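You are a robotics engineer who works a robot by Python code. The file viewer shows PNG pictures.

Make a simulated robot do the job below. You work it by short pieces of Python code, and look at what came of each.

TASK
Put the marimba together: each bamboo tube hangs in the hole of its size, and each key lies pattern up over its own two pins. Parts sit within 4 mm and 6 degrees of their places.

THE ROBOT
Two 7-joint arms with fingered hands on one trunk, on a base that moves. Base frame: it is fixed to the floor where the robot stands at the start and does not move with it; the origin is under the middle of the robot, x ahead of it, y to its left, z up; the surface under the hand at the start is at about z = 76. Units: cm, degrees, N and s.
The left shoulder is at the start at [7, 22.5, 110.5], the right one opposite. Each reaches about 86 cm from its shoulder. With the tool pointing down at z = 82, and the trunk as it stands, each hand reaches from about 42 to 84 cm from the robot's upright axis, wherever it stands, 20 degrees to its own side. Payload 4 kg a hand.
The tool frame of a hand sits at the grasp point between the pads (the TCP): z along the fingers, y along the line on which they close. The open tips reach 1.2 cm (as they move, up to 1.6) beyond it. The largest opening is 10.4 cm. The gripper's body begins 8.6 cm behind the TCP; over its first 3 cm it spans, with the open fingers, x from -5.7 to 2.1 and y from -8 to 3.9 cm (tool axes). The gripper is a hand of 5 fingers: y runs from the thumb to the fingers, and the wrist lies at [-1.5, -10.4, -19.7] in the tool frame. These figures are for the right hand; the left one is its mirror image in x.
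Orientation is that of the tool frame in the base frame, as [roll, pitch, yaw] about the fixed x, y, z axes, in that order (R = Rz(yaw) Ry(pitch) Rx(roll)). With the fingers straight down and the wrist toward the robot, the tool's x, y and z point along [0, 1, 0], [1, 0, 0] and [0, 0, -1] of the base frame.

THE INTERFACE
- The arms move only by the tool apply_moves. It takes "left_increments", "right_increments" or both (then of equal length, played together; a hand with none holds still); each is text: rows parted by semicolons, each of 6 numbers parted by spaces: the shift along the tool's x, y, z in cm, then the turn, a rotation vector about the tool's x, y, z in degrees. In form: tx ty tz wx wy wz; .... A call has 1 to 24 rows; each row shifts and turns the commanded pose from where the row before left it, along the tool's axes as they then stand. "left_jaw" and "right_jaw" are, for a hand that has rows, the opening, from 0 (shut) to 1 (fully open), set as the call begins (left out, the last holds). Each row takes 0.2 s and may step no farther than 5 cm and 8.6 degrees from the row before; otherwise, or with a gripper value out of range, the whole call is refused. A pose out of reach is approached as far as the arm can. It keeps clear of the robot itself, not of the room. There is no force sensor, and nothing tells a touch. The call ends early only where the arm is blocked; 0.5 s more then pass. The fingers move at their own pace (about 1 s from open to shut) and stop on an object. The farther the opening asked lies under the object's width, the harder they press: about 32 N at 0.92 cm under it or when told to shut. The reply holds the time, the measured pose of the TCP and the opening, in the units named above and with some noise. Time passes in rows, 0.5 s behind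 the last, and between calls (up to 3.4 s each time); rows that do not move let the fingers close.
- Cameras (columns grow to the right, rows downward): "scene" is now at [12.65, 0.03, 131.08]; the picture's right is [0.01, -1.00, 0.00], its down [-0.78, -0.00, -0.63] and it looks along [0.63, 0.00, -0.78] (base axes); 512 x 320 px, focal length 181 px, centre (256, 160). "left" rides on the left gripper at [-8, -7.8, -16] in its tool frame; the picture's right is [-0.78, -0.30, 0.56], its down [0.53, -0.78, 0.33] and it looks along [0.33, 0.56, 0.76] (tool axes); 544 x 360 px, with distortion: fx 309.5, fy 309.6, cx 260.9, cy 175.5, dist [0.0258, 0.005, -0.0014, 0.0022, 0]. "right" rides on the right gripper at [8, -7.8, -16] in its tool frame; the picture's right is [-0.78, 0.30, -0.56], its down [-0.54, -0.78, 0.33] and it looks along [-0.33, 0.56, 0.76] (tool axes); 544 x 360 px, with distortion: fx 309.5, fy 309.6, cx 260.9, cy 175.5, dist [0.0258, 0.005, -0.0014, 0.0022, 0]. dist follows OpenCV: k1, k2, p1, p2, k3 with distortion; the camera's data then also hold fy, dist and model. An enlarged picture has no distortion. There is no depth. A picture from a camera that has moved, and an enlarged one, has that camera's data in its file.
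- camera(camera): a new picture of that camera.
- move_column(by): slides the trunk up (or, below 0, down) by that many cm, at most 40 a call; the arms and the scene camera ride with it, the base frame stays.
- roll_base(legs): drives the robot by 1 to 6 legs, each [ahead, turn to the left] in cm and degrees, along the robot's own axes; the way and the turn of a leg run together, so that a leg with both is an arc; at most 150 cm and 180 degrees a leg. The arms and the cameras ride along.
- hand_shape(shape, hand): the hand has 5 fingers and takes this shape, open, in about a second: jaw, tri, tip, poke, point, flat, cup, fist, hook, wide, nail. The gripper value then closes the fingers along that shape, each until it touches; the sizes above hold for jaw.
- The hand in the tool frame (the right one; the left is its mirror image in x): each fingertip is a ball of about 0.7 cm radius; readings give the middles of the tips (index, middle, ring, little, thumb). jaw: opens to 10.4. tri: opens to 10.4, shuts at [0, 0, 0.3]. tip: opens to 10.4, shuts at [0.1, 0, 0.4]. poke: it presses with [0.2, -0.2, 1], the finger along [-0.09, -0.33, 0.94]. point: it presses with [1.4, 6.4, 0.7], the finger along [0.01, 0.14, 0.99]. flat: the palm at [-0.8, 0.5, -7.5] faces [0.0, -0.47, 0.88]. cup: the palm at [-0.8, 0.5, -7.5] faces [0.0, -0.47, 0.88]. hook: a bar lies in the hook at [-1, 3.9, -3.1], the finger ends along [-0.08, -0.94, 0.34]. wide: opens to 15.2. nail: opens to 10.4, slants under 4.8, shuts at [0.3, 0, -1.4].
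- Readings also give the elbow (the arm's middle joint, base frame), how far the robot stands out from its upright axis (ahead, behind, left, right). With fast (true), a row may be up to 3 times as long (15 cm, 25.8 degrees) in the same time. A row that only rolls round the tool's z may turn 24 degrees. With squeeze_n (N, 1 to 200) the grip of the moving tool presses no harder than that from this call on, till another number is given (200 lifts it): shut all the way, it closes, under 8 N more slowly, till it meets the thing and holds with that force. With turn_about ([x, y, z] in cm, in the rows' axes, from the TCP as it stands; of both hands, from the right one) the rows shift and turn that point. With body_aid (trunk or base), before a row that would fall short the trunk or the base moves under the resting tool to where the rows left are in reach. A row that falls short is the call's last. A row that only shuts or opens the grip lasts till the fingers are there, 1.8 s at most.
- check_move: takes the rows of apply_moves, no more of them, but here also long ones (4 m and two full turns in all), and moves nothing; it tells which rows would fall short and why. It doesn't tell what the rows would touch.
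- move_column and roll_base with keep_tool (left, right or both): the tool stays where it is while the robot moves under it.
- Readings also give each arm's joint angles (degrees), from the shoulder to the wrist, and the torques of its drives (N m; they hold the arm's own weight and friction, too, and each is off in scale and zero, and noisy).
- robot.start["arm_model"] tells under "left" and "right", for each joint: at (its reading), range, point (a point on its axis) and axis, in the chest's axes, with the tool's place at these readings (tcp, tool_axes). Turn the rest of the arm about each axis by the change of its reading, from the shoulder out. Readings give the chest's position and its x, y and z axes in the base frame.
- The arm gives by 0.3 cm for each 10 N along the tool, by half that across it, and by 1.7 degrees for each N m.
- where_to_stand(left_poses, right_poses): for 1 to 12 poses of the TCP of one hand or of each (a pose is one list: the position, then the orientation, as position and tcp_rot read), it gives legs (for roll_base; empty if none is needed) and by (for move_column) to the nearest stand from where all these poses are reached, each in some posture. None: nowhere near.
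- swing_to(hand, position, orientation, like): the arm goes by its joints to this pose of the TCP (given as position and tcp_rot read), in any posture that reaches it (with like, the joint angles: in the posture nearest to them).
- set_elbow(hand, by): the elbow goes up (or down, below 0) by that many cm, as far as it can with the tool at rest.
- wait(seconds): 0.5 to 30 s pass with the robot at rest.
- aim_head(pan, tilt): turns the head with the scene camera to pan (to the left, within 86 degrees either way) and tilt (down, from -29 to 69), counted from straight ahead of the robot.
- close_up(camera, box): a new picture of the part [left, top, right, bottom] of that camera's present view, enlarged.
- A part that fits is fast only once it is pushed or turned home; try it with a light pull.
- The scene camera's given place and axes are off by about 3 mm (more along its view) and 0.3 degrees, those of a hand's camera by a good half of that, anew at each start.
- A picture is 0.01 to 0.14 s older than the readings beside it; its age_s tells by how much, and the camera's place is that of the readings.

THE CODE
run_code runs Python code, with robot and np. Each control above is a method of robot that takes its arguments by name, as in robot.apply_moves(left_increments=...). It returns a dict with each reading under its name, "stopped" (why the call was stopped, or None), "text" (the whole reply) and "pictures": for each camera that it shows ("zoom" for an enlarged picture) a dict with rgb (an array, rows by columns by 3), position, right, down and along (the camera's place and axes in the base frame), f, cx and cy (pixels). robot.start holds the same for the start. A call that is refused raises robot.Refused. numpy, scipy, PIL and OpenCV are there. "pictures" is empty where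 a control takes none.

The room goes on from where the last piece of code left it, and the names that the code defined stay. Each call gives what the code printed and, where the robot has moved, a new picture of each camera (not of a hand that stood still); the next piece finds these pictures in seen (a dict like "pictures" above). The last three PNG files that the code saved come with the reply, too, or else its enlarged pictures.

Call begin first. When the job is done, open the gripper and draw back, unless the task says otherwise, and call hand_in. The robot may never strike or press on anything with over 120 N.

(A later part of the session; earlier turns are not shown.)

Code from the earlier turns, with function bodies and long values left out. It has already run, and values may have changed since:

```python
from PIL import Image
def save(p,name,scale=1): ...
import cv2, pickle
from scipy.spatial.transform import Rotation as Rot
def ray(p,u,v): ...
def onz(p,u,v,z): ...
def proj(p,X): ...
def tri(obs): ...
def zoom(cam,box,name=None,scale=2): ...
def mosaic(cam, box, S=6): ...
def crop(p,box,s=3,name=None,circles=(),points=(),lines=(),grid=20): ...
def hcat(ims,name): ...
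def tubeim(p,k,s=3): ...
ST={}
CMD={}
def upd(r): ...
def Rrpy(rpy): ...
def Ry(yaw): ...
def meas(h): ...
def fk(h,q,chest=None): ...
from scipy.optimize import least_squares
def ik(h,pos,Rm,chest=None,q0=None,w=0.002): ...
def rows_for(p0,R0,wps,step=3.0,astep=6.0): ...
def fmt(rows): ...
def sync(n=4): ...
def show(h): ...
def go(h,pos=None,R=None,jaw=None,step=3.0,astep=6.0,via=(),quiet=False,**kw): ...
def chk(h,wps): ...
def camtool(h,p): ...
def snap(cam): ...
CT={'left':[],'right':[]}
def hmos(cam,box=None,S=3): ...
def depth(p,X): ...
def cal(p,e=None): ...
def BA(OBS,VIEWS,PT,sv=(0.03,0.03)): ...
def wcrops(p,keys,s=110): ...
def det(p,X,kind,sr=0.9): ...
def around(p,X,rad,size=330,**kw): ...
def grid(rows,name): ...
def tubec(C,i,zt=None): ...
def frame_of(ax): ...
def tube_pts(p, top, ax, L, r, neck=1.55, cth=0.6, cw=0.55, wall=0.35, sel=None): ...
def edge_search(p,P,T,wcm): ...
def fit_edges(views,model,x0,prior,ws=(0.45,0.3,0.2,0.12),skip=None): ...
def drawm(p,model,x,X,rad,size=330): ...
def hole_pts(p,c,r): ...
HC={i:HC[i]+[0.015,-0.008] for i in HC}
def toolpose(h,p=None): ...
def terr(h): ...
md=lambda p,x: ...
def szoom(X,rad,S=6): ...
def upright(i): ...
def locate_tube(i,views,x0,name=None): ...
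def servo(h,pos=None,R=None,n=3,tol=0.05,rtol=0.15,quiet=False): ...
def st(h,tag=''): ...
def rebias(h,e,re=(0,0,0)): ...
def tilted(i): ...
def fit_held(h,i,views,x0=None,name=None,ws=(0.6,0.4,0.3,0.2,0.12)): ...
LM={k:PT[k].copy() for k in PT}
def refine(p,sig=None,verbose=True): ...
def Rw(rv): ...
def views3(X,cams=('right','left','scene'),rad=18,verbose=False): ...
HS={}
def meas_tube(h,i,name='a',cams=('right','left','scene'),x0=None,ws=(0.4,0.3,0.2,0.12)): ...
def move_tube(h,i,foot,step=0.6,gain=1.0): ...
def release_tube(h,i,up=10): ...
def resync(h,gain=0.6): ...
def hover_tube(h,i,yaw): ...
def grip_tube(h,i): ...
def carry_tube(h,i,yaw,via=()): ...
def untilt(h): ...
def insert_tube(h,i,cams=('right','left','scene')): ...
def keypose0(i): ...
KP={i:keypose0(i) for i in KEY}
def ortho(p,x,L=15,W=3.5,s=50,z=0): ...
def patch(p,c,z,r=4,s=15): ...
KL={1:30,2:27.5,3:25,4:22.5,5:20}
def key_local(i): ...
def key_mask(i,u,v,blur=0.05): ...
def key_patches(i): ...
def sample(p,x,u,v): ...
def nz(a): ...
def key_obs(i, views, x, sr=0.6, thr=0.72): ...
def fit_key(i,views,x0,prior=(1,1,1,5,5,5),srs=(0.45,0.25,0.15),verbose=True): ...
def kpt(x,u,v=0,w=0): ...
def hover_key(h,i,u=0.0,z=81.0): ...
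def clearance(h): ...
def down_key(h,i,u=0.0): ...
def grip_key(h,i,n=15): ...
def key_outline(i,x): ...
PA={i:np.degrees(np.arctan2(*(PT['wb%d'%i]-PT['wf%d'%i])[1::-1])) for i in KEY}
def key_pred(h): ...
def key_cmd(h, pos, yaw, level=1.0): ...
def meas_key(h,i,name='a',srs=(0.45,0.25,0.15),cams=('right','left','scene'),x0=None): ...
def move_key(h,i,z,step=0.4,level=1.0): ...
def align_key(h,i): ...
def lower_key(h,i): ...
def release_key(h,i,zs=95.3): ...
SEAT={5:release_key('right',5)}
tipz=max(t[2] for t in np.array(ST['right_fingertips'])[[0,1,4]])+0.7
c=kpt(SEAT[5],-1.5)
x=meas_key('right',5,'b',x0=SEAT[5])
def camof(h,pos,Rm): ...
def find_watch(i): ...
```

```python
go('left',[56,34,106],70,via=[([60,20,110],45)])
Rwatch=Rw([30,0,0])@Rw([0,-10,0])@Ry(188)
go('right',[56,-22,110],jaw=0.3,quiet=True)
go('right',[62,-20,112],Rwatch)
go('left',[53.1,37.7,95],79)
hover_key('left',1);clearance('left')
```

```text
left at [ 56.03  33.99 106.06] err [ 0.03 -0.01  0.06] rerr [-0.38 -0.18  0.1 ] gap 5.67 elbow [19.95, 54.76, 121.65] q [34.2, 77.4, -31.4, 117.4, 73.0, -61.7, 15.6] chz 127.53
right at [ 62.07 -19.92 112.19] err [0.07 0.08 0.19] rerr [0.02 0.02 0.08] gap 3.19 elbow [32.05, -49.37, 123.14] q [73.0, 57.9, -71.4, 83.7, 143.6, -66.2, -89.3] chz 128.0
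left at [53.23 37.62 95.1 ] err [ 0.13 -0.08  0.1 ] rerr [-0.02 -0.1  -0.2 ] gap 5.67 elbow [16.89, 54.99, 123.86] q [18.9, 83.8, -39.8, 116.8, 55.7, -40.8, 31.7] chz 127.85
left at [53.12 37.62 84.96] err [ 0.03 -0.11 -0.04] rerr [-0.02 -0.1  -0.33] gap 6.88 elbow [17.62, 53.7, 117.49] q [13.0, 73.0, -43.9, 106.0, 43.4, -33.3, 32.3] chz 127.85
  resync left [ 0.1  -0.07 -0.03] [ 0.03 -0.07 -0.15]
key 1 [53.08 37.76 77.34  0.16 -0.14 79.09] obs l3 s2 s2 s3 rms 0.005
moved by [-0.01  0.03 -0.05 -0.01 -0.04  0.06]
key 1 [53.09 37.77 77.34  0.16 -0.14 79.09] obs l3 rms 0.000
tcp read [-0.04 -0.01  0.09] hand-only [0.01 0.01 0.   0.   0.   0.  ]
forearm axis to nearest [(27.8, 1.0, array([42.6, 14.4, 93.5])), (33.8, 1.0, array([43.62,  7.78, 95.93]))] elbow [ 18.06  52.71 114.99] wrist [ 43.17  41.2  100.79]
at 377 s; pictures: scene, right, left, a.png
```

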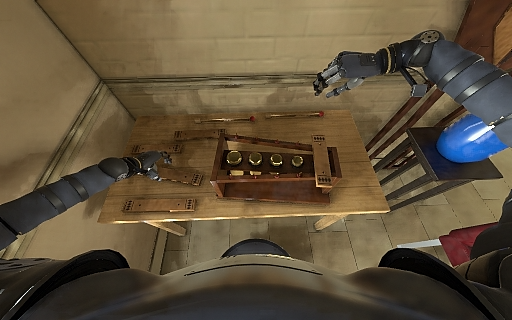

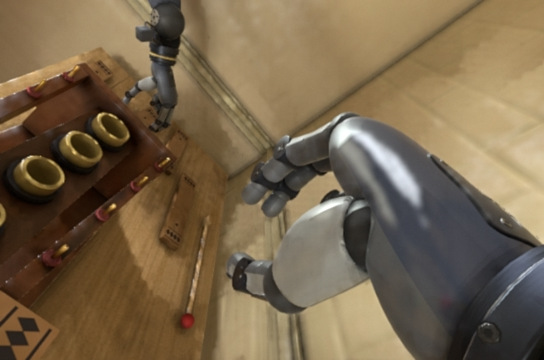

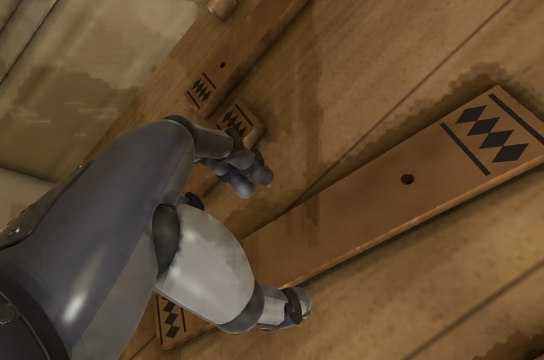

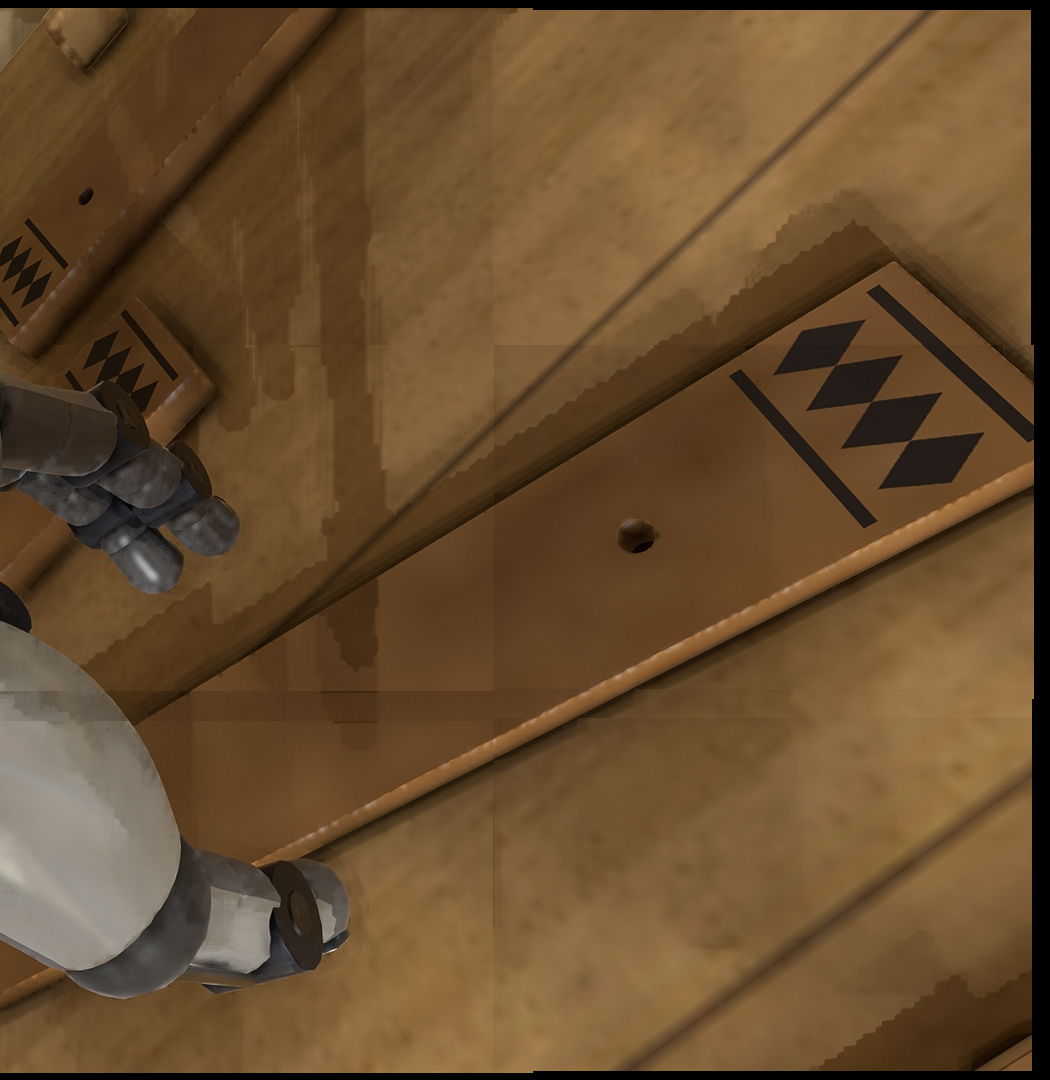

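```python
def key_obs(i,views,x,sr=0.6,thr=0.72):
    obs=[];H=KL[i]/2;st=0.05;n=int(round(sr/st));Rm=Rrpy(x[3:6])
    for iv,p in enumerate(views):
        for s in(1,-1):
            ip0=0 if s==1 else 2;hx=KL[i]*.276
            for ip,alts in [(ip0,[(H-3.9,H-0.2,-2.2,0),(H-3.9,H-1.0,-2.2,0)]),(ip0,[(H-3.9,H-0.2,0,2.2),(H-3.9,H-1.0,0,2.2)]),(ip0+1,[(hx-.8,hx+.8,-.8,.8)])]:
                for (a,b,c,d) in alts:
                    if s<0: a,b=-b,-a
                    u,v=np.meshgrid(np.arange(a,b+1e-6,st),np.arange(c,d+1e-6,st))
                    if sample(p,x,u[::4,::4],v[::4,::4])[1]: break
                else: continue
                uu,vv=np.meshgrid(a+st*np.arange(-n,u.shape[1]+n),c+st*np.arange(-n,u.shape[0]+n))
                G,_=sample(p,x,uu,vv)
                C=cv2.matchTemplate(G.astype(np.float32),-key_mask(i,u,v,0.03).astype(np.float32),cv2.TM_CCOEFF_NORMED)
                jj,ii=np.unravel_index(np.argmax(C),C.shape)
                if C[jj,ii]<(thr if ip%2==0 else 0.8) or jj in(0,C.shape[0]-1) or ii in(0,C.shape[1]-1): continue
                sub=lambda l,m,r:0.5*(l-r)/(l-2*m+r)
                du=(ii+sub(C[jj,ii-1],C[jj,ii],C[jj,ii+1])-n)*st;dv=(jj+sub(C[jj-1,ii],C[jj,ii],C[jj+1,ii])-n)*st
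                loc=np.array([(a+b)/2,(c+d)/2,0])
                obs.append((iv,ip,loc,proj(p,x[:3]+Rm@(loc+[du,dv,0]))[0],C[jj,ii]))
    return obs
rel=down_key('left',1)
```

```text
grip [53.21 37.76 77.06]
key 1 [53.11 37.77 77.43  0.16 -0.12 79.15] obs l2 l3 rms 0.018
tcp in key frame [ 0.02 -0.2  -0.3 ] tcp [53.31 37.74 77.13] [53.22, 37.66, 77.16] [179.8, 0.0, 79.0]
forearm axis to nearest [(27.0, 1.0, array([42.6, 14.4, 93.5])), (33.4, 1.0, array([43.62,  7.78, 95.93]))] elbow [ 18.31  51.33 112.36] wrist [43.21 41.17 96.81]
at 379 s; pictures: scene, left, 2131_zoom.png, 2132_zoom.png, 2133_zoom.png
```

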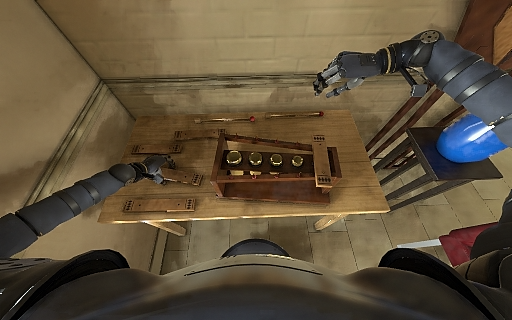

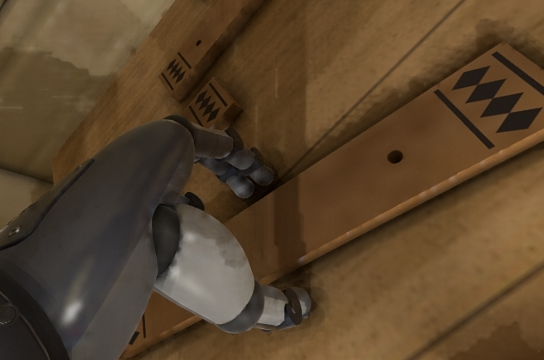

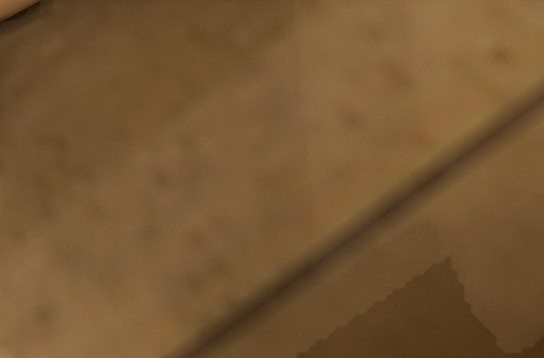

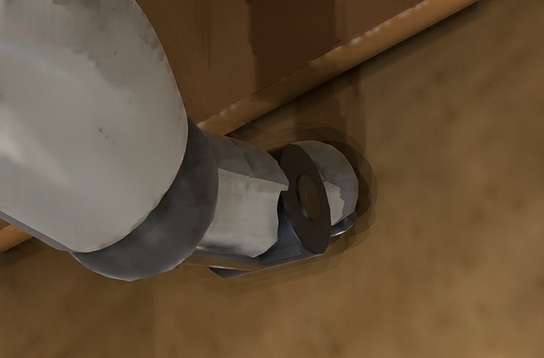

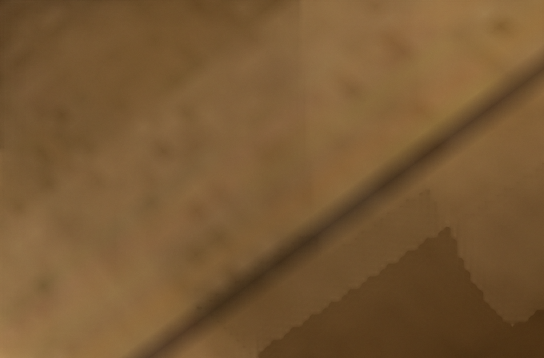

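```python
def lifted(h,i):
    vs=views3(KP[i][:3]+[0,0,3],(h,'scene'),rad=22)
    x,ob=fit_key(i,vs,KP[i]+[0,0,3,0,0,0],prior=(1,1,.5,2,2,3),srs=(0.8,0.4,0.2))
    grid([[around(v,x[:3],KL[i]/2+3,760,lines=key_outline(i,x)) for v in vs]],'a')
    HS['kx']=x;HS['kcmd']=(CMD[h][0].copy(),CMD[h][1].copy())
    return x
grip_key('left',1,18);x=lifted('left',1)
```

```text
[[-0.85, 2.89, 0.38], [0.79, 2.79, 0.32], [2.51, -0.76, -6.26], [3.6, -0.71, -6.88], [-0.09, -2.7, 0.24]]
left at [53.24 37.7  80.1 ] err [ 0.03 -0.06  0.04] rerr [ 0.02  0.1  -0.09] gap 3.96 elbow [17.8, 52.26, 114.52] q [11.2, 67.1, -45.0, 99.0, 39.5, -29.7, 30.8] chz 127.83
[[-0.81, 2.8, 0.37], [0.9, 2.84, 0.41], [2.58, -0.43, -6.65], [3.66, -0.52, -7.08], [-0.07, -2.7, 0.22]]
key 1 [53.11 37.69 80.18  0.42  1.16 79.84] obs l2 l3 s2 s2 s3 rms 0.010
at 382 s; pictures: scene, left, a.png
```

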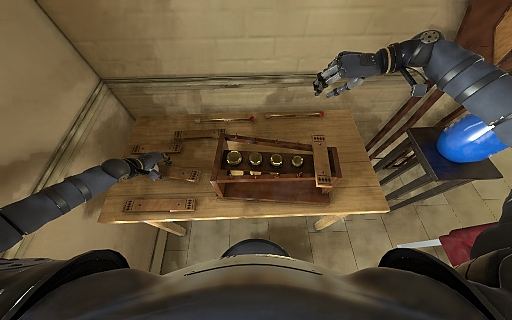

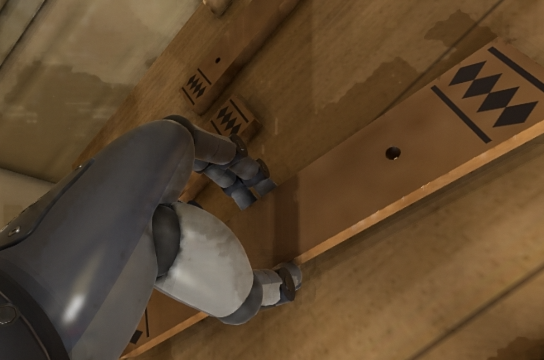

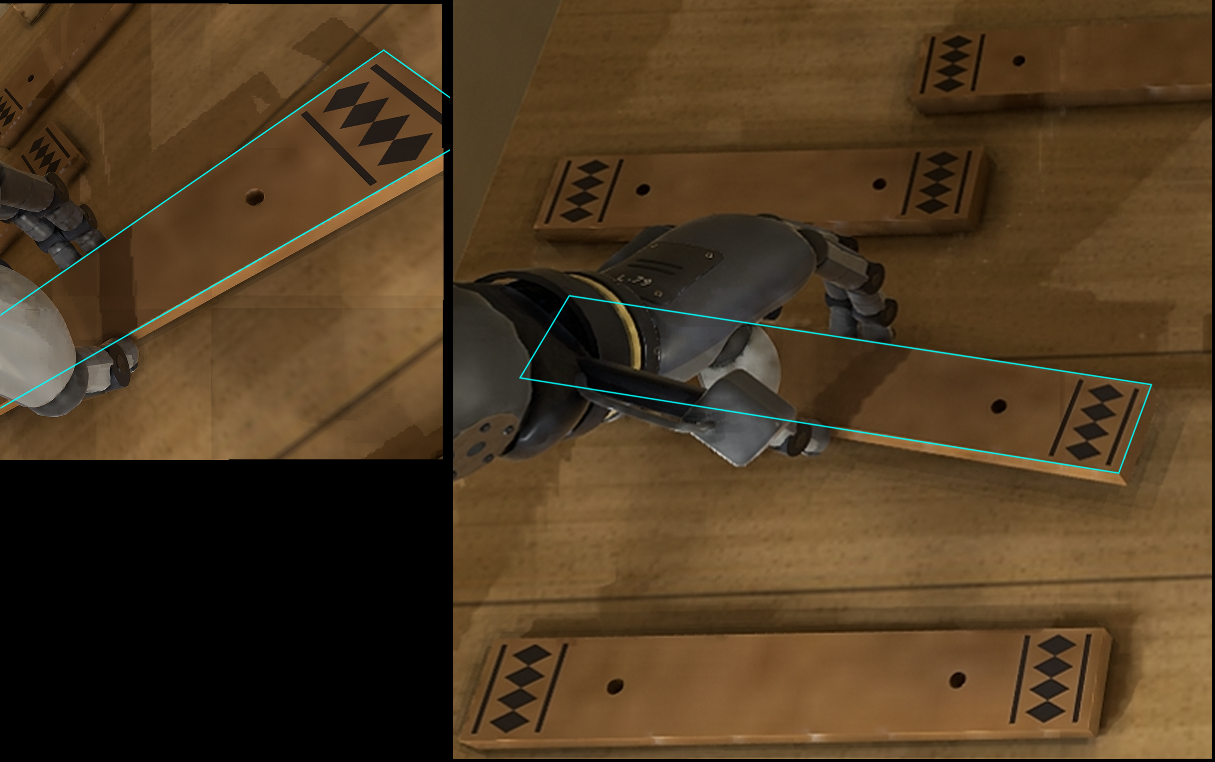

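```python
def carry_key(h,i,via):
    c=CMD[h][0].copy()
    go(h,[c[0],c[1],103],step=2.2,quiet=True)
    HS['kx'][3:5]*=0.5
    pp,RR=key_cmd(h,np.r_[HC[i],103.3],PA[i])
    chk(h,via+[(pp,RR),(pp-[0,0,8],RR)])
    go(h,pp,RR,via=via,step=2,astep=4)
    go(h,pp-[0,0,3.8],step=1.2);clearance(h)
carry_key('left',1,[([53,24,103],30)])
x=meas_key('left',1,srs=(0.8,0.4,0.2))
```

```text
every row is in reach
left fingertips at the last pose, as now bent (base frame): [[50.9, 4.3, 94.8], [52.6, 4.2, 94.8], [54.5, 7.3, 101.8], [55.6, 7.3, 102.3], [52.1, 9.8, 94.9]]
left at [ 51.72   7.1  103.24] err [-0.28 -0.04  0.07] rerr [ 0.22  0.17 -0.24] gap 3.89 elbow [36.38, 40.38, 111.67] q [51.6, 35.5, -49.0, 108.5, 86.0, -82.8, -35.4] chz 127.83
left at [51.92  6.91 99.35] err [-0.08 -0.23 -0.02] rerr [ 0.12  0.18 -0.14] gap 3.92 elbow [35.59, 40.39, 110.34] q [47.8, 35.6, -50.5, 106.8, 83.1, -79.5, -38.9] chz 127.83
forearm axis to nearest [(25.5, 0.61, array([42.6, 14.4, 93.5])), (26.4, 1.0, array([60.18,  6.68, 95.88]))] elbow [ 35.29  40.54 110.16] wrist [ 54.04  17.46 119.15]
key 1 [51.74  6.93 99.6  -0.42 -0.33 -3.69] obs r0 r0 r1 r2 r2 r3 l2 l3 s2 s2 s3 rms 0.010
    wb hole off [-0.17 -0.29] underside over pin top 2.32 over washer 4.35
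    wf hole off [-0.13 -0.33] underside over pin top 2.23 over washer 4.26
at 392 s; pictures: scene, left, a.png
```

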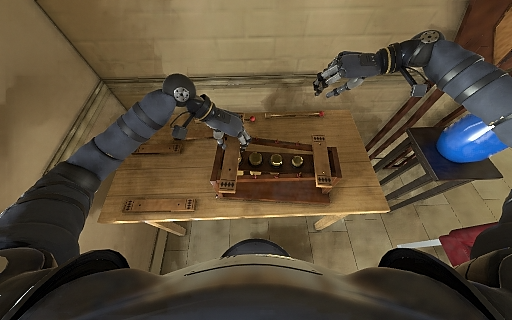

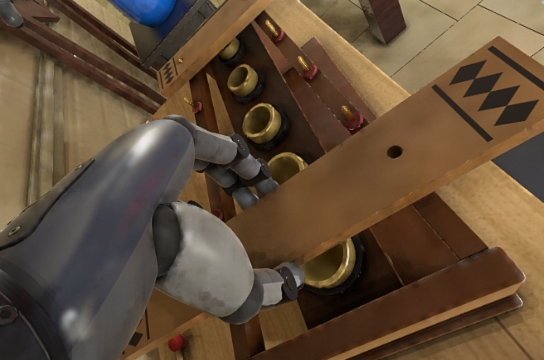

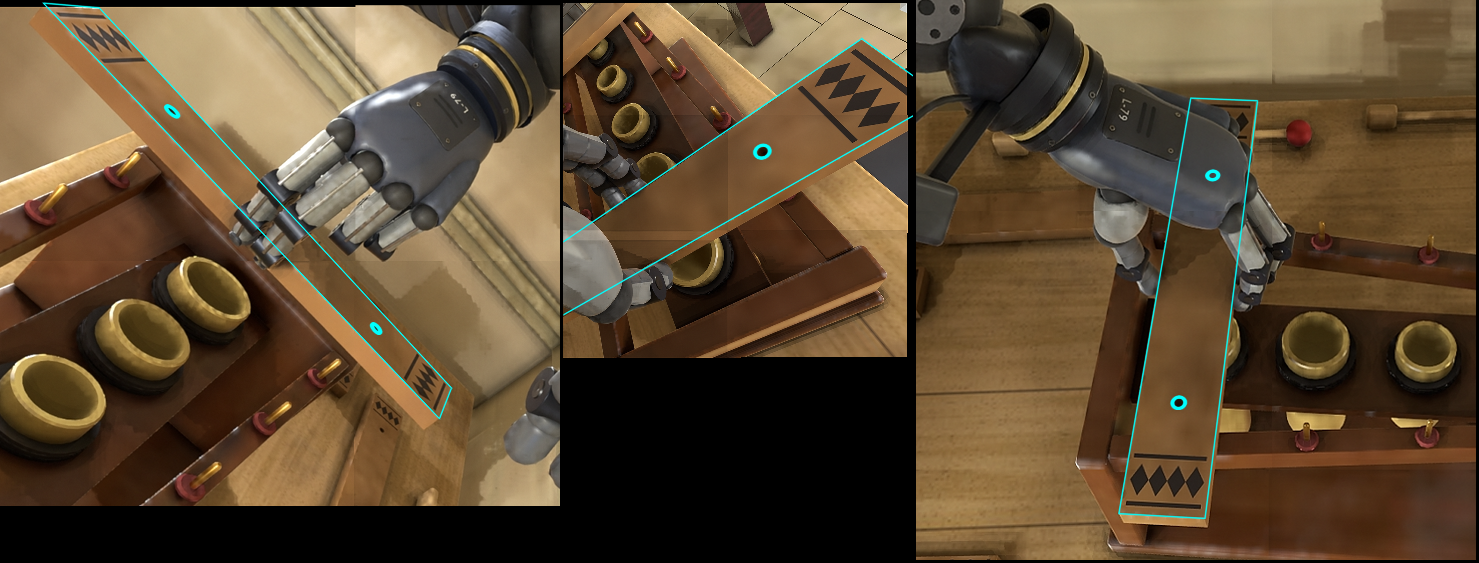

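```python
fit_key_old=fit_key
def fit_key(i,views,x0,prior=(1,1,1,5,5,5),srs=(0.45,0.25,0.15),verbose=True):
    x,obs=fit_key_old(i,views,x0,prior,srs,False)
    if not obs: print('no obs');return x,obs
    H=KL[i]/2;D=[];Rm=Rrpy(x[3:6])
    for iv,p in enumerate(views):
        lc=Rm.T@(p['position']-x[:3])
        sides=[-np.sign(lc[1])] if abs(lc[1])>2.3 else [1,-1]
        for sd in sides:
            u=np.arange(-H+0.5,H-0.4,0.4);loc=np.stack([u,0*u+sd*2.29,0*u-0.06],1)
            P=x[:3]+loc@Rm.T;q,n,ok,sc=edge_search(p,P,np.tile(Rm[:,0],(len(u),1)),0.13)
            d=((proj(p,P)-q)*n).sum(1)/sc
            if ok.sum()<12: continue
            # keep the points that lie on one straight line
            best=None;rng=np.random.default_rng(0);idx=np.nonzero(ok)[0]
            for t in range(150):
                a,b=rng.choice(idx,2,replace=False)
                if abs(u[a]-u[b])<4: continue
                e=d-(d[a]+(d[b]-d[a])*(u-u[a])/(u[b]-u[a]));m=ok&(abs(e)<0.018)
                if best is None or m.sum()>best.sum(): best=m
            if best is not None and best.sum()>=14: D.append((iv,loc[best],q[best],n[best],sc))
    x00=np.array(x0,float)
    def f(y):
        x=y[:6];Rm=Rrpy(x[3:6]);r=[]
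        for iv,ip,loc,uv,c in obs:
            X=x[:3]+Rm@loc;p=views[iv];r.append((proj(p,X)[0]-uv)*depth(p,X)/p['f']/(0.02 if ip%2==0 else 0.04))
        for k,(iv,loc,q,n,sc) in enumerate(D):
            l=loc+[0,y[6+k],0];r.append(((proj(views[iv],x[:3]+l@Rm.T)-q)*n).sum(1)/sc/0.04)
        return np.concatenate(r+[(x-x00)/np.array(prior),y[6:]/0.06])
    s=least_squares(f,np.r_[x,np.zeros(len(D))],loss='soft_l1')
    if verbose: print('key',i,s.x[:6],'(edges changed',s.x[:6]-x,') obs',' '.join('%s%d'%(views[o[0]]['cam'][0],o[1]) for o in obs),'edges',[(views[d[0]]['cam'][0],len(d[1]),round(d[1][0,0]),round(d[1][-1,0])) for d in D],s.x[6:])
    return s.x[:6],obs
x,_=fit_key(1,HS['vs'],HS['kx']);HS['kx']=x
print(align_key('left',1))
```

```text
key 1 [51.75  6.97 99.59 -0.07 -0.26 -3.51] (edges changed [ 0.    0.04 -0.01  0.35  0.07  0.18] ) obs r0 r0 r1 r2 r2 r3 l2 l3 s2 s2 s3 edges [('r', 51, -14, 14), ('l', 42, -14, 3), ('s', 33, -14, 13)] [ 0.04 -0.01  0.02]
move [ 0.15  0.26 -1.49] [ 0.09  0.26 -0.29]
key 1 [51.86  7.3  98.11  0.15 -0.31 -3.64] (edges changed [ 0.01  0.05 -0.03  0.56  0.16  0.24] ) obs r0 r0 r1 r2 r2 r3 l2 l3 s2 s2 s3 edges [('r', 40, -14, 12), ('l', 39, -14, 3), ('s', 33, -8, 13)] [0.02 0.01 0.05]
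    wb hole off [-0.04  0.09] underside over pin top 0.83 over washer 2.86
    wf hole off [-0.01  0.05] underside over pin top 0.74 over washer 2.77
move [ 0.03 -0.07 -0.21] [-0.13  0.32 -0.16]
key 1 [51.95  7.29 97.91 -0.45 -0.32 -4.72] (edges changed [ 0.    0.02 -0.    0.47  0.05  0.12] ) obs r0 r0 r1 r2 r2 r3 l2 l3 s0 s2 s2 s3 edges [('r', 40, -14, 14), ('l', 42, -14, 2), ('s', 32, -14, 12)] [0.02 0.01 0.05]
    wb hole off [ 0.03 -0.09] underside over pin top 0.63 over washer 2.66
    wf hole off [0.08 0.17] underside over pin top 0.54 over washer 2.57
move [-0.05 -0.05 -0.11] [0.47 0.28 0.92]
key 1 [51.86  7.1  97.79  0.24 -0.39 -4.37] (edges changed [ 0.    0.03 -0.01  0.46  0.09  0.13] ) obs r0 r0 r1 r2 r2 r3 l2 s2 s2 s3 edges [('r', 39, -14, 14), ('l', 28, -14, -4), ('s', 30, -8, 12)] [0.03 0.06 0.07]
    wb hole off [-0.06 -0.21] underside over pin top 0.52 over washer 2.55
    wf hole off [-0.01 -0.05] underside over pin top 0.41 over washer 2.44
move [ 0.04  0.14 -0.04] [-0.21  0.4   0.57]
key 1 [51.87  7.23 97.76  0.12  0.22 -3.31] (edges changed [ 0.    0.04 -0.02  0.5   0.13  0.18] ) obs r0 r0 r1 r2 r2 r3 l2 l3 s2 s2 s3 edges [('r', 45, -14, 14), ('l', 33, -14, 0), ('s', 31, -7, 13)] [0.03 0.02 0.05]
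    wb hole off [-0.05  0.07] underside over pin top 0.40 over washer 2.43
    wf hole off [-0.02 -0.07] underside over pin top 0.47 over washer 2.50
move [ 0.03 -0.   -0.06] [-0.13 -0.21 -0.5 ]
key 1 [51.92  7.27 97.65  0.    0.3  -3.6 ] (edges changed [ 0.01  0.06 -0.03  0.42  0.17  0.28] ) obs r0 r0 r1 r2 r2 r3 l2 l3 s2 s2 s3 edges [('r', 44, -14, 12), ('l', 42, -14, 3), ('s', 38, -14, 13)] [0.03 0.01 0.02]
    wb hole off [-0.    0.06] underside over pin top 0.27 over washer 2.30
    wf hole off [0.03 0.  ] underside over pin top 0.36 over washer 2.39
True
at 398 s; pictures: scene, left, a.png
```

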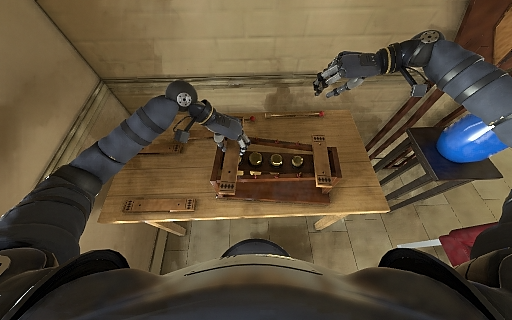

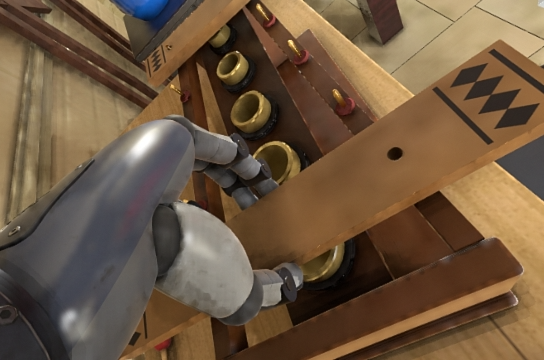

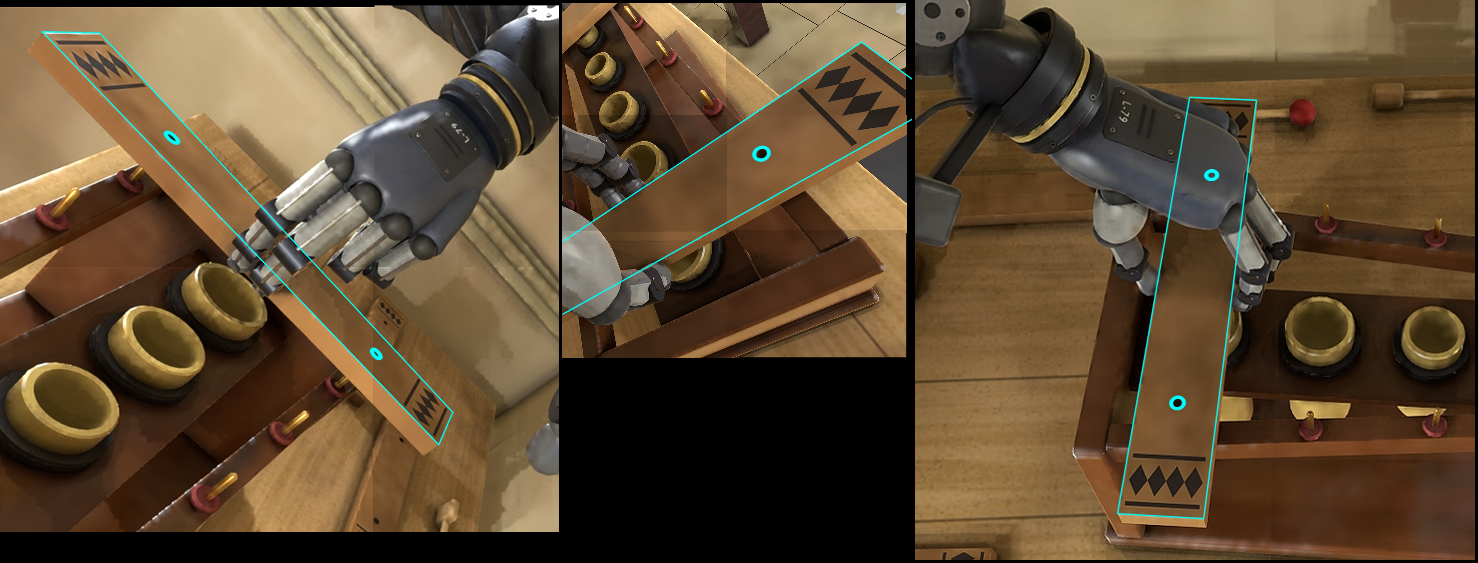

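```python
print(lower_key('left',1))
```

```text
key 1 [51.95  7.26 97.5  -0.23  0.29 -3.55] (edges changed [ 0.    0.01 -0.    0.42  0.06  0.06] ) obs r0 r0 r1 r2 r2 r3 l2 l3 s0 s2 s2 s3 edges [('r', 35, -14, 12), ('l', 42, -14, 3), ('s', 32, -14, 13)] [0.04 0.01 0.02]
    wb hole off [0.03 0.06] underside over pin top 0.13 over washer 2.16
    wf hole off [ 0.06 -0.02] underside over pin top 0.21 over washer 2.24
key 1 [51.82  7.22 96.66 -0.1   0.26 -3.6 ] (edges changed [ 0.01  0.05 -0.02  0.32  0.14  0.22] ) obs r0 r0 r1 r2 r2 r3 l2 l3 s2 s2 s3 edges [('r', 40, -14, 10), ('l', 40, -14, 3), ('s', 31, -14, 10)] [ 0.03 -0.    0.03]
    wb hole off [-0.11  0.01] underside over pin top -0.71 over washer 1.32
    wf hole off [-0.07 -0.05] underside over pin top -0.63 over washer 1.40
key 1 [51.94  7.31 95.74 -0.4   0.29 -3.43] (edges changed [ 0.    0.01 -0.01  0.3   0.08  0.13] ) obs r0 r0 r2 r2 l2 s0 s2 s2 edges [('r', 27, -13, 14), ('l', 41, -14, 3), ('s', 31, -14, 9)] [0.02 0.01 0.05]
    wb hole off [0.02 0.12] underside over pin top -1.63 over washer 0.40
    wf hole off [0.05 0.01] underside over pin top -1.54 over washer 0.49
True
at 402 s; pictures: scene, left, a.png
```

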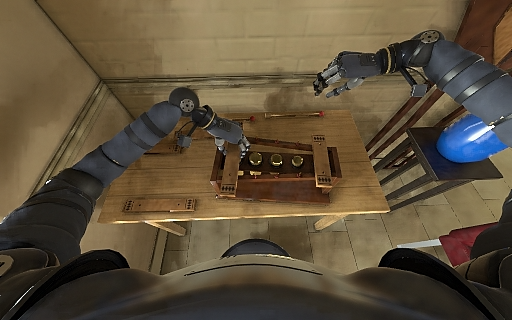

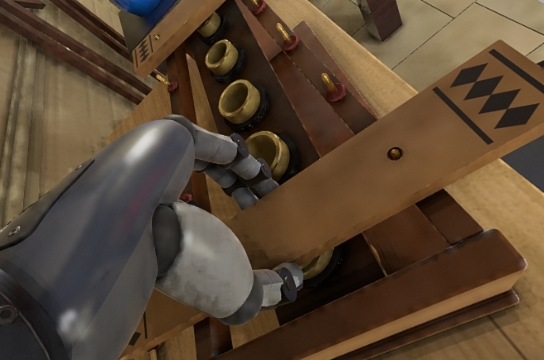

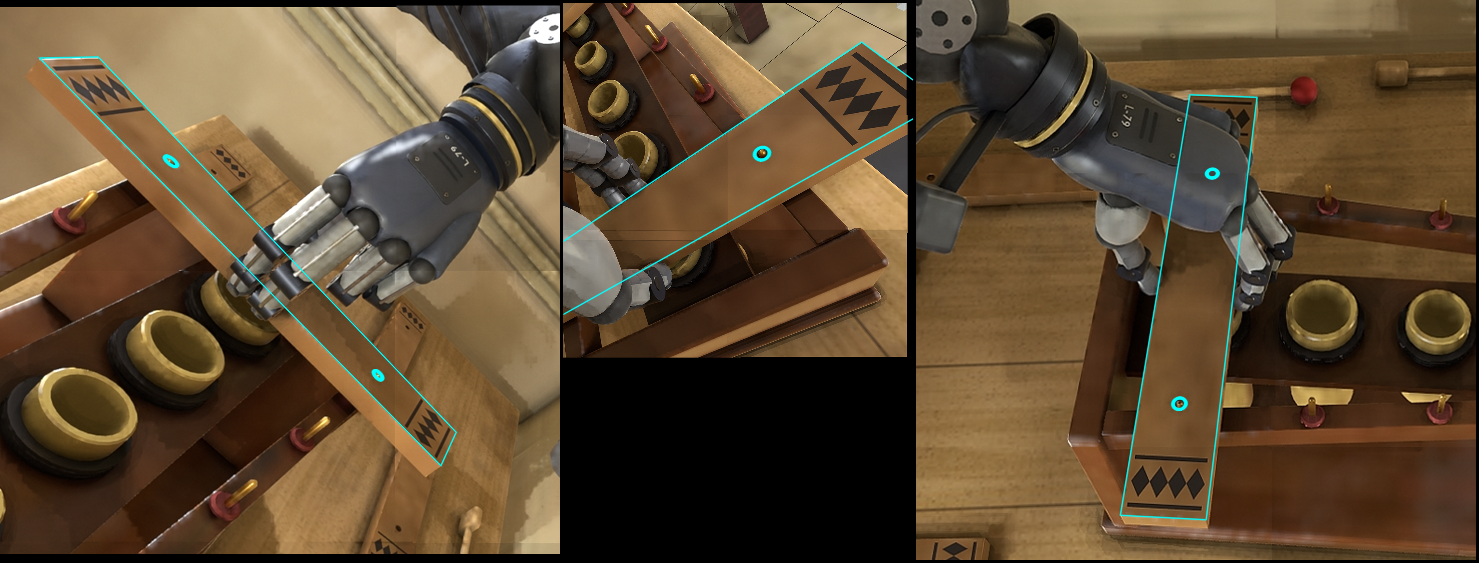

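```python
SEAT[1]=release_key('left',1);Image.open('a.png').save('c.png')
for k in('wf1','wb1','wf5','wb5'): LM.pop(k,None)
go('left',[52,24,105],40);go('left',[45,36,98],80);go('left',[39.5,37.6,90],90);print(ST['stands out'])
hover_key('left',2);print(ST['stands out'])
```

```text
key 1 [52.01  7.31 95.4  -0.27 -0.19 -3.5 ] (edges changed [ 0.    0.01 -0.    0.45  0.04  0.08] ) obs r0 r0 r2 r2 l2 s0 s2 s2 edges [('r', 46, -14, 11), ('l', 43, -14, 3), ('s', 32, -14, 1)] [0.04 0.   0.05]
    wb hole off [0.1  0.11] underside over pin top -1.90 over washer 0.13
    wf hole off [0.13 0.02] underside over pin top -1.96 over washer 0.07
5.52 [[-0.93, 3.34, 0.46], [0.85, 3.41, 0.27], [2.52, -0.73, -5.49], [3.61, -0.81, -6.22], [0.01, -3.56, 0.34]]
released:
key 1 [52.    7.27 95.4   0.19 -0.22 -3.68] (edges changed [ 0.01  0.06 -0.04  0.53  0.17  0.29] ) obs r0 r0 r2 r2 l2 l2 s2 s2 edges [('r', 58, -14, 14), ('l', 39, -14, 4), ('s', 49, -14, 12)] [ 0.04 -0.    0.03]
    wb hole off [0.09 0.06] underside over pin top -1.90 over washer 0.13
    wf hole off [0.12 0.02] underside over pin top -1.96 over washer 0.07
left at [ 51.98  24.13 105.02] err [-0.02  0.13  0.02] rerr [-0.28  0.03 -0.3 ] gap 5.52 elbow [23.57, 52.59, 117.84] q [36.9, 67.9, -33.9, 122.4, 82.1, -66.6, -6.8] chz 127.69
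left at [44.83 36.05 98.12] err [-0.17  0.05  0.12] rerr [-0.23 -0.16 -0.3 ] gap 5.52 elbow [13.3, 55.06, 134.09] q [18.7, 103.0, -49.4, 134.3, 42.1, -31.4, 55.7] chz 127.69
left at [39.61 37.65 90.18] err [0.11 0.05 0.18] rerr [-0.1 -0.3 -0.1] gap 5.52 elbow [13.02, 55.4, 131.03] q [22.2, 99.2, -73.6, 134.1, 1.9, -35.1, 91.0] chz 127.69
[59.6, 27.0, 62.3, 56.5]
left at [39.49 37.64 85.02] err [0.04 0.04 0.02] rerr [-0.1  -0.   -0.11] gap 6.81 elbow [14.84, 55.23, 126.88] q [20.3, 91.5, -77.2, 127.4, -6.9, -36.7, 96.6] chz 127.69
  resync left [0.01 0.03 0.03] [-0.04 -0.06 -0.08]
key 2 [39.46 37.63 77.37 -0.03 -0.12 90.93] (edges changed [ 0.05  0.    0.   -0.01  0.01 -0.26] ) obs l2 l2 l3 s2 s2 s3 edges [('l', 45, -13, 4), ('s', 35, -13, 7)] [-0.02 -0.02]
moved by [ 0.02  0.02 -0.05 -0.01 -0.    0.02]
key 2 [39.46 37.63 77.37 -0.03 -0.12 90.94] (edges changed [ 0.01  0.    0.01 -0.   -0.02 -0.05] ) obs l2 l2 l3 edges [('l', 46, -13, 5)] [-0.02]
tcp read [-0.03 -0.02  0.02] hand-only [ 0.    0.    0.   -0.01  0.    0.01]
[59.6, 27.0, 62.0, 56.5]
at 417 s; pictures: scene, left, c.png, a.png
```

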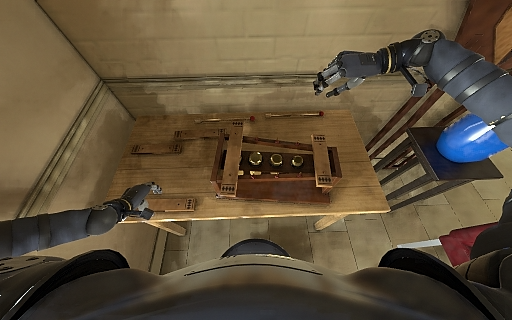

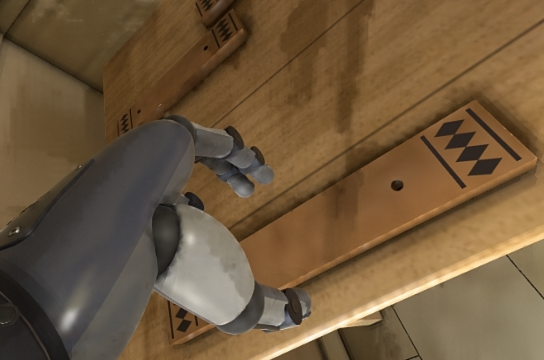

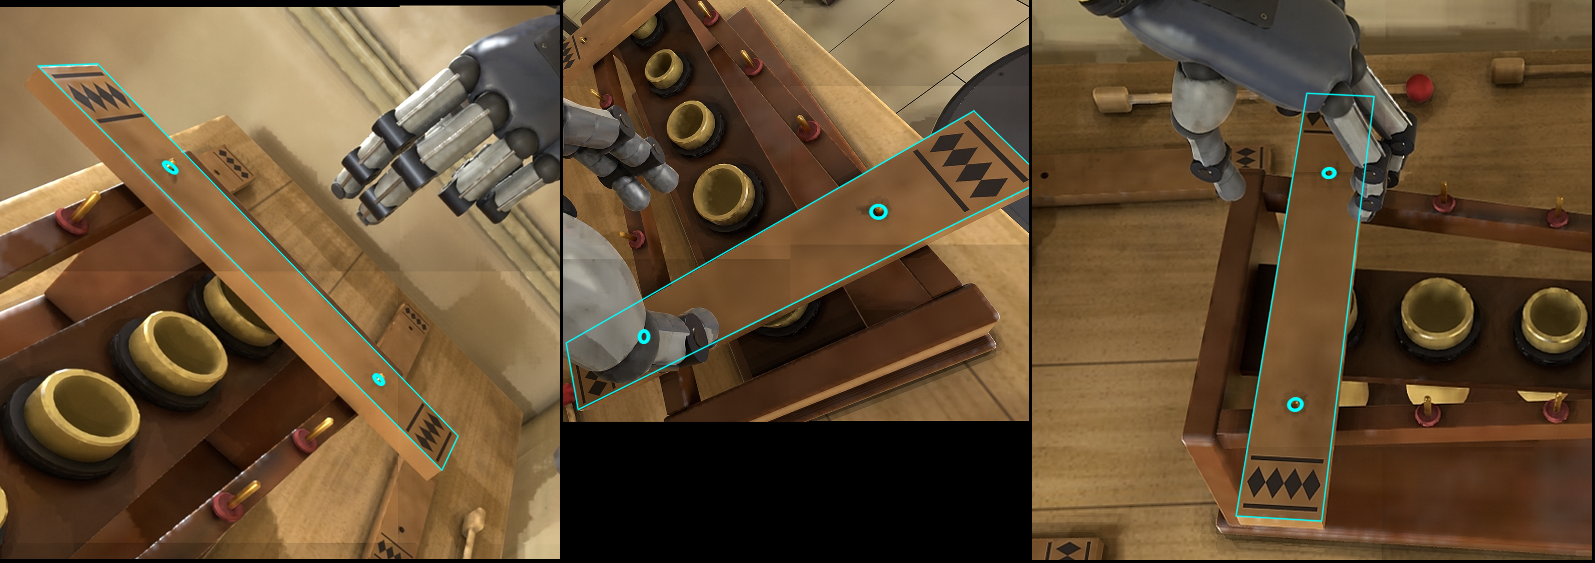

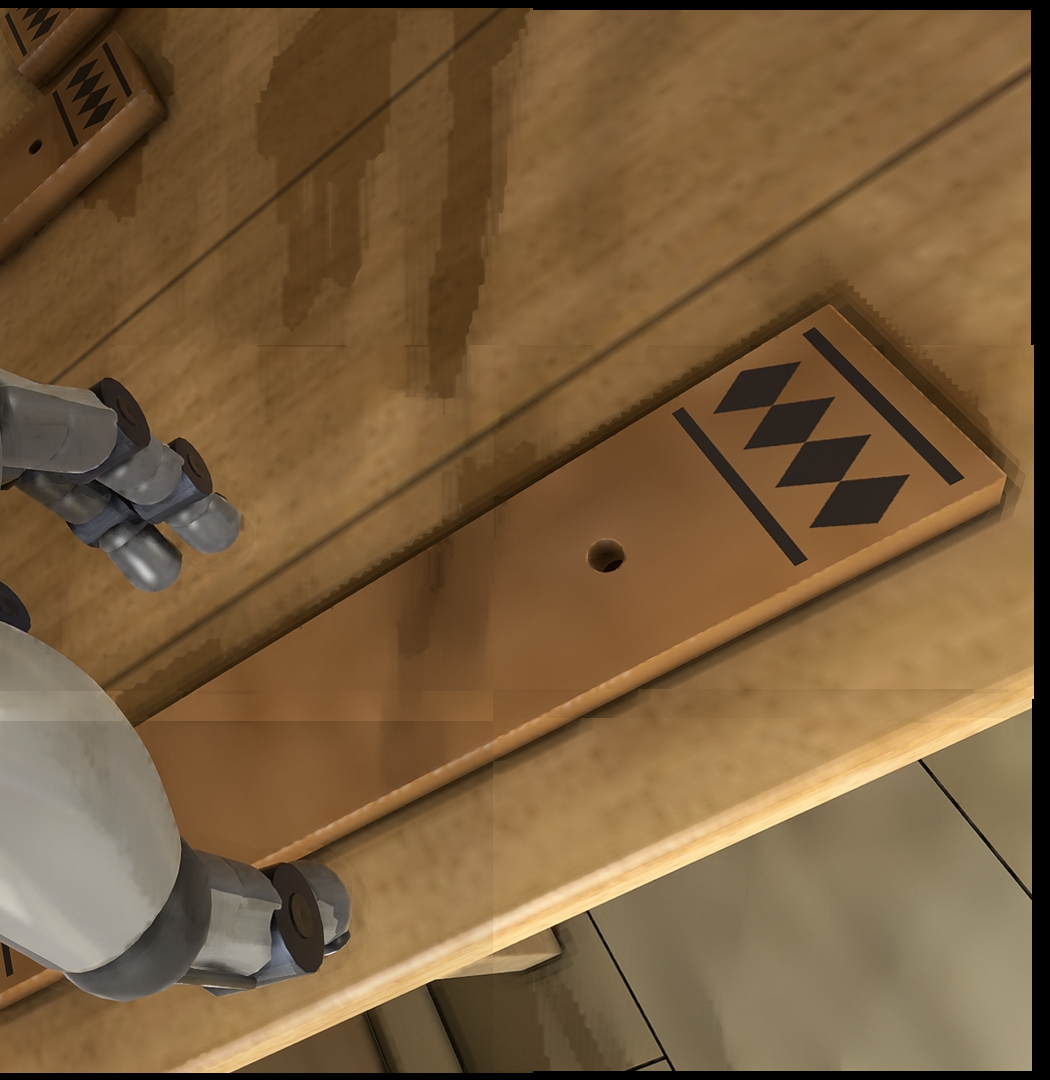

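```python
rel=down_key('left',2)
assert abs(rel[0])<0.3 and abs(rel[1])<0.45 and -0.42<rel[2]<-0.1
grip_key('left',2,18);x=lifted('left',2);Image.open('a.png').save('b.png')
assert abs(x[2]-80.35)<0.5
go('right',[62,-26,112])
go('left',[44,37.6,87],step=2);go('left',[52,36,98],80,step=2,astep=4)
carry_key('left',2,[([53,22,103.5],30)])
x=meas_key('left',2,srs=(0.8,0.4,0.2))
```

```text
grip [39.57 37.65 77.15]
key 2 [39.52 37.6  77.4  -0.03 -0.13 90.92] (edges changed [ 0.01  0.    0.01 -0.   -0.01 -0.08] ) obs l2 l2 l3 edges [('l', 42, -13, 3)] [-0.02]
tcp in key frame [ 0.02 -0.02 -0.23] tcp [39.54 37.62 77.16] [39.48, 37.65, 77.26] [180.0, 0.0, 90.8]
forearm axis to nearest [(28.2, 1.0, array([42.6, 14.4, 93.5])), (34.4, 1.0, array([43.62,  7.78, 95.93]))] elbow [ 16.46  54.61 120.54] wrist [29.08 38.93 96.88]
[[-0.89, 2.63, 0.4], [0.88, 2.83, 0.36], [2.49, -0.71, -6.1], [3.63, -0.84, -6.55], [0.02, -2.8, 0.29]]
left at [39.65 37.58 80.25] err [ 0.08 -0.07  0.1 ] rerr [-0.    0.   -0.03] gap 3.99 elbow [15.93, 55.15, 122.95] q [17.1, 84.4, -77.8, 119.6, -13.4, -36.2, 100.4] chz 127.69
[[-0.89, 2.63, 0.4], [0.88, 2.83, 0.36], [2.46, -0.52, -6.47], [3.73, -0.62, -6.97], [0.02, -2.8, 0.29]]
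key 2 [39.58 37.66 80.41 -0.4  -0.52 91.19] (edges changed [ 0.   -0.    0.16 -0.52 -0.8  -0.03] ) obs l2 l2 l3 s2 s2 s3 edges [('l', 19, -13, -6), ('s', 28, -13, 12)] [-0.07  0.03]
right at [ 62.05 -26.03 112.12] err [ 0.05 -0.03  0.12] rerr [ 0.03 -0.08 -0.12] gap 3.19 elbow [30.84, -50.73, 123.4] q [73.2, 61.3, -70.8, 77.2, 146.4, -74.5, -94.3] chz 127.69
left at [44.03 37.65 87.05] err [0.03 0.05 0.05] rerr [-0.    0.   -0.13] gap 3.98 elbow [15.34, 55.44, 126.31] q [24.8, 89.5, -71.6, 125.1, 10.3, -36.5, 82.2] chz 127.69
left at [52.05 35.85 98.07] err [ 0.05 -0.15  0.07] rerr [ 0.13  0.18 -0.3 ] gap 3.98 elbow [17.07, 55.25, 126.03] q [38.3, 87.3, -56.8, 122.8, 55.6, -44.0, 37.8] chz 127.69
every row is in reach
left fingertips at the last pose, as now bent (base frame): [[50.2, -2.9, 94.6], [52.0, -3.1, 94.7], [53.9, 0.0, 101.5], [55.1, 0.0, 102.0], [51.5, 2.5, 94.8]]
left at [ 51.45  -0.26 102.9 ] err [ 0.04 -0.08 -0.14] rerr [ 0.21  0.12 -0.23] gap 3.98 elbow [40.92, 37.27, 115.06] q [62.9, 29.7, -65.3, 105.6, 85.9, -72.5, -26.5] chz 127.87
left at [51.31 -0.16 99.25] err [-0.1   0.02  0.01] rerr [ 0.1   0.03 -0.23] gap 3.94 elbow [39.78, 37.3, 113.29] q [59.2, 29.9, -67.0, 104.3, 83.0, -69.4, -29.1] chz 127.92
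forearm axis to nearest [(24.4, 1.0, array([60.18,  6.68, 95.88])), (24.5, 0.79, array([43.62,  7.78, 95.93]))] elbow [ 39.76  37.46 113.49] wrist [ 53.64  10.24 119.11]
key 2 [51.16 -0.23 99.48  0.37 -0.19 -5.32] (edges changed [ 0.01  0.07 -0.03  0.39  0.18  0.38] ) obs r0 r0 r1 r2 r2 r3 l2 l2 l3 s2 s2 s3 edges [('r', 39, -9, 13), ('l', 30, -13, 1), ('s', 33, -13, 5)] [0.02 0.02 0.03]
    wb hole off [-0.26 -0.23] underside over pin top 2.17 over washer 4.20
    wf hole off [-0.22  0.17] underside over pin top 2.12 over washer 4.15
at 436 s; pictures: scene, right, left, b.png, a.png
```

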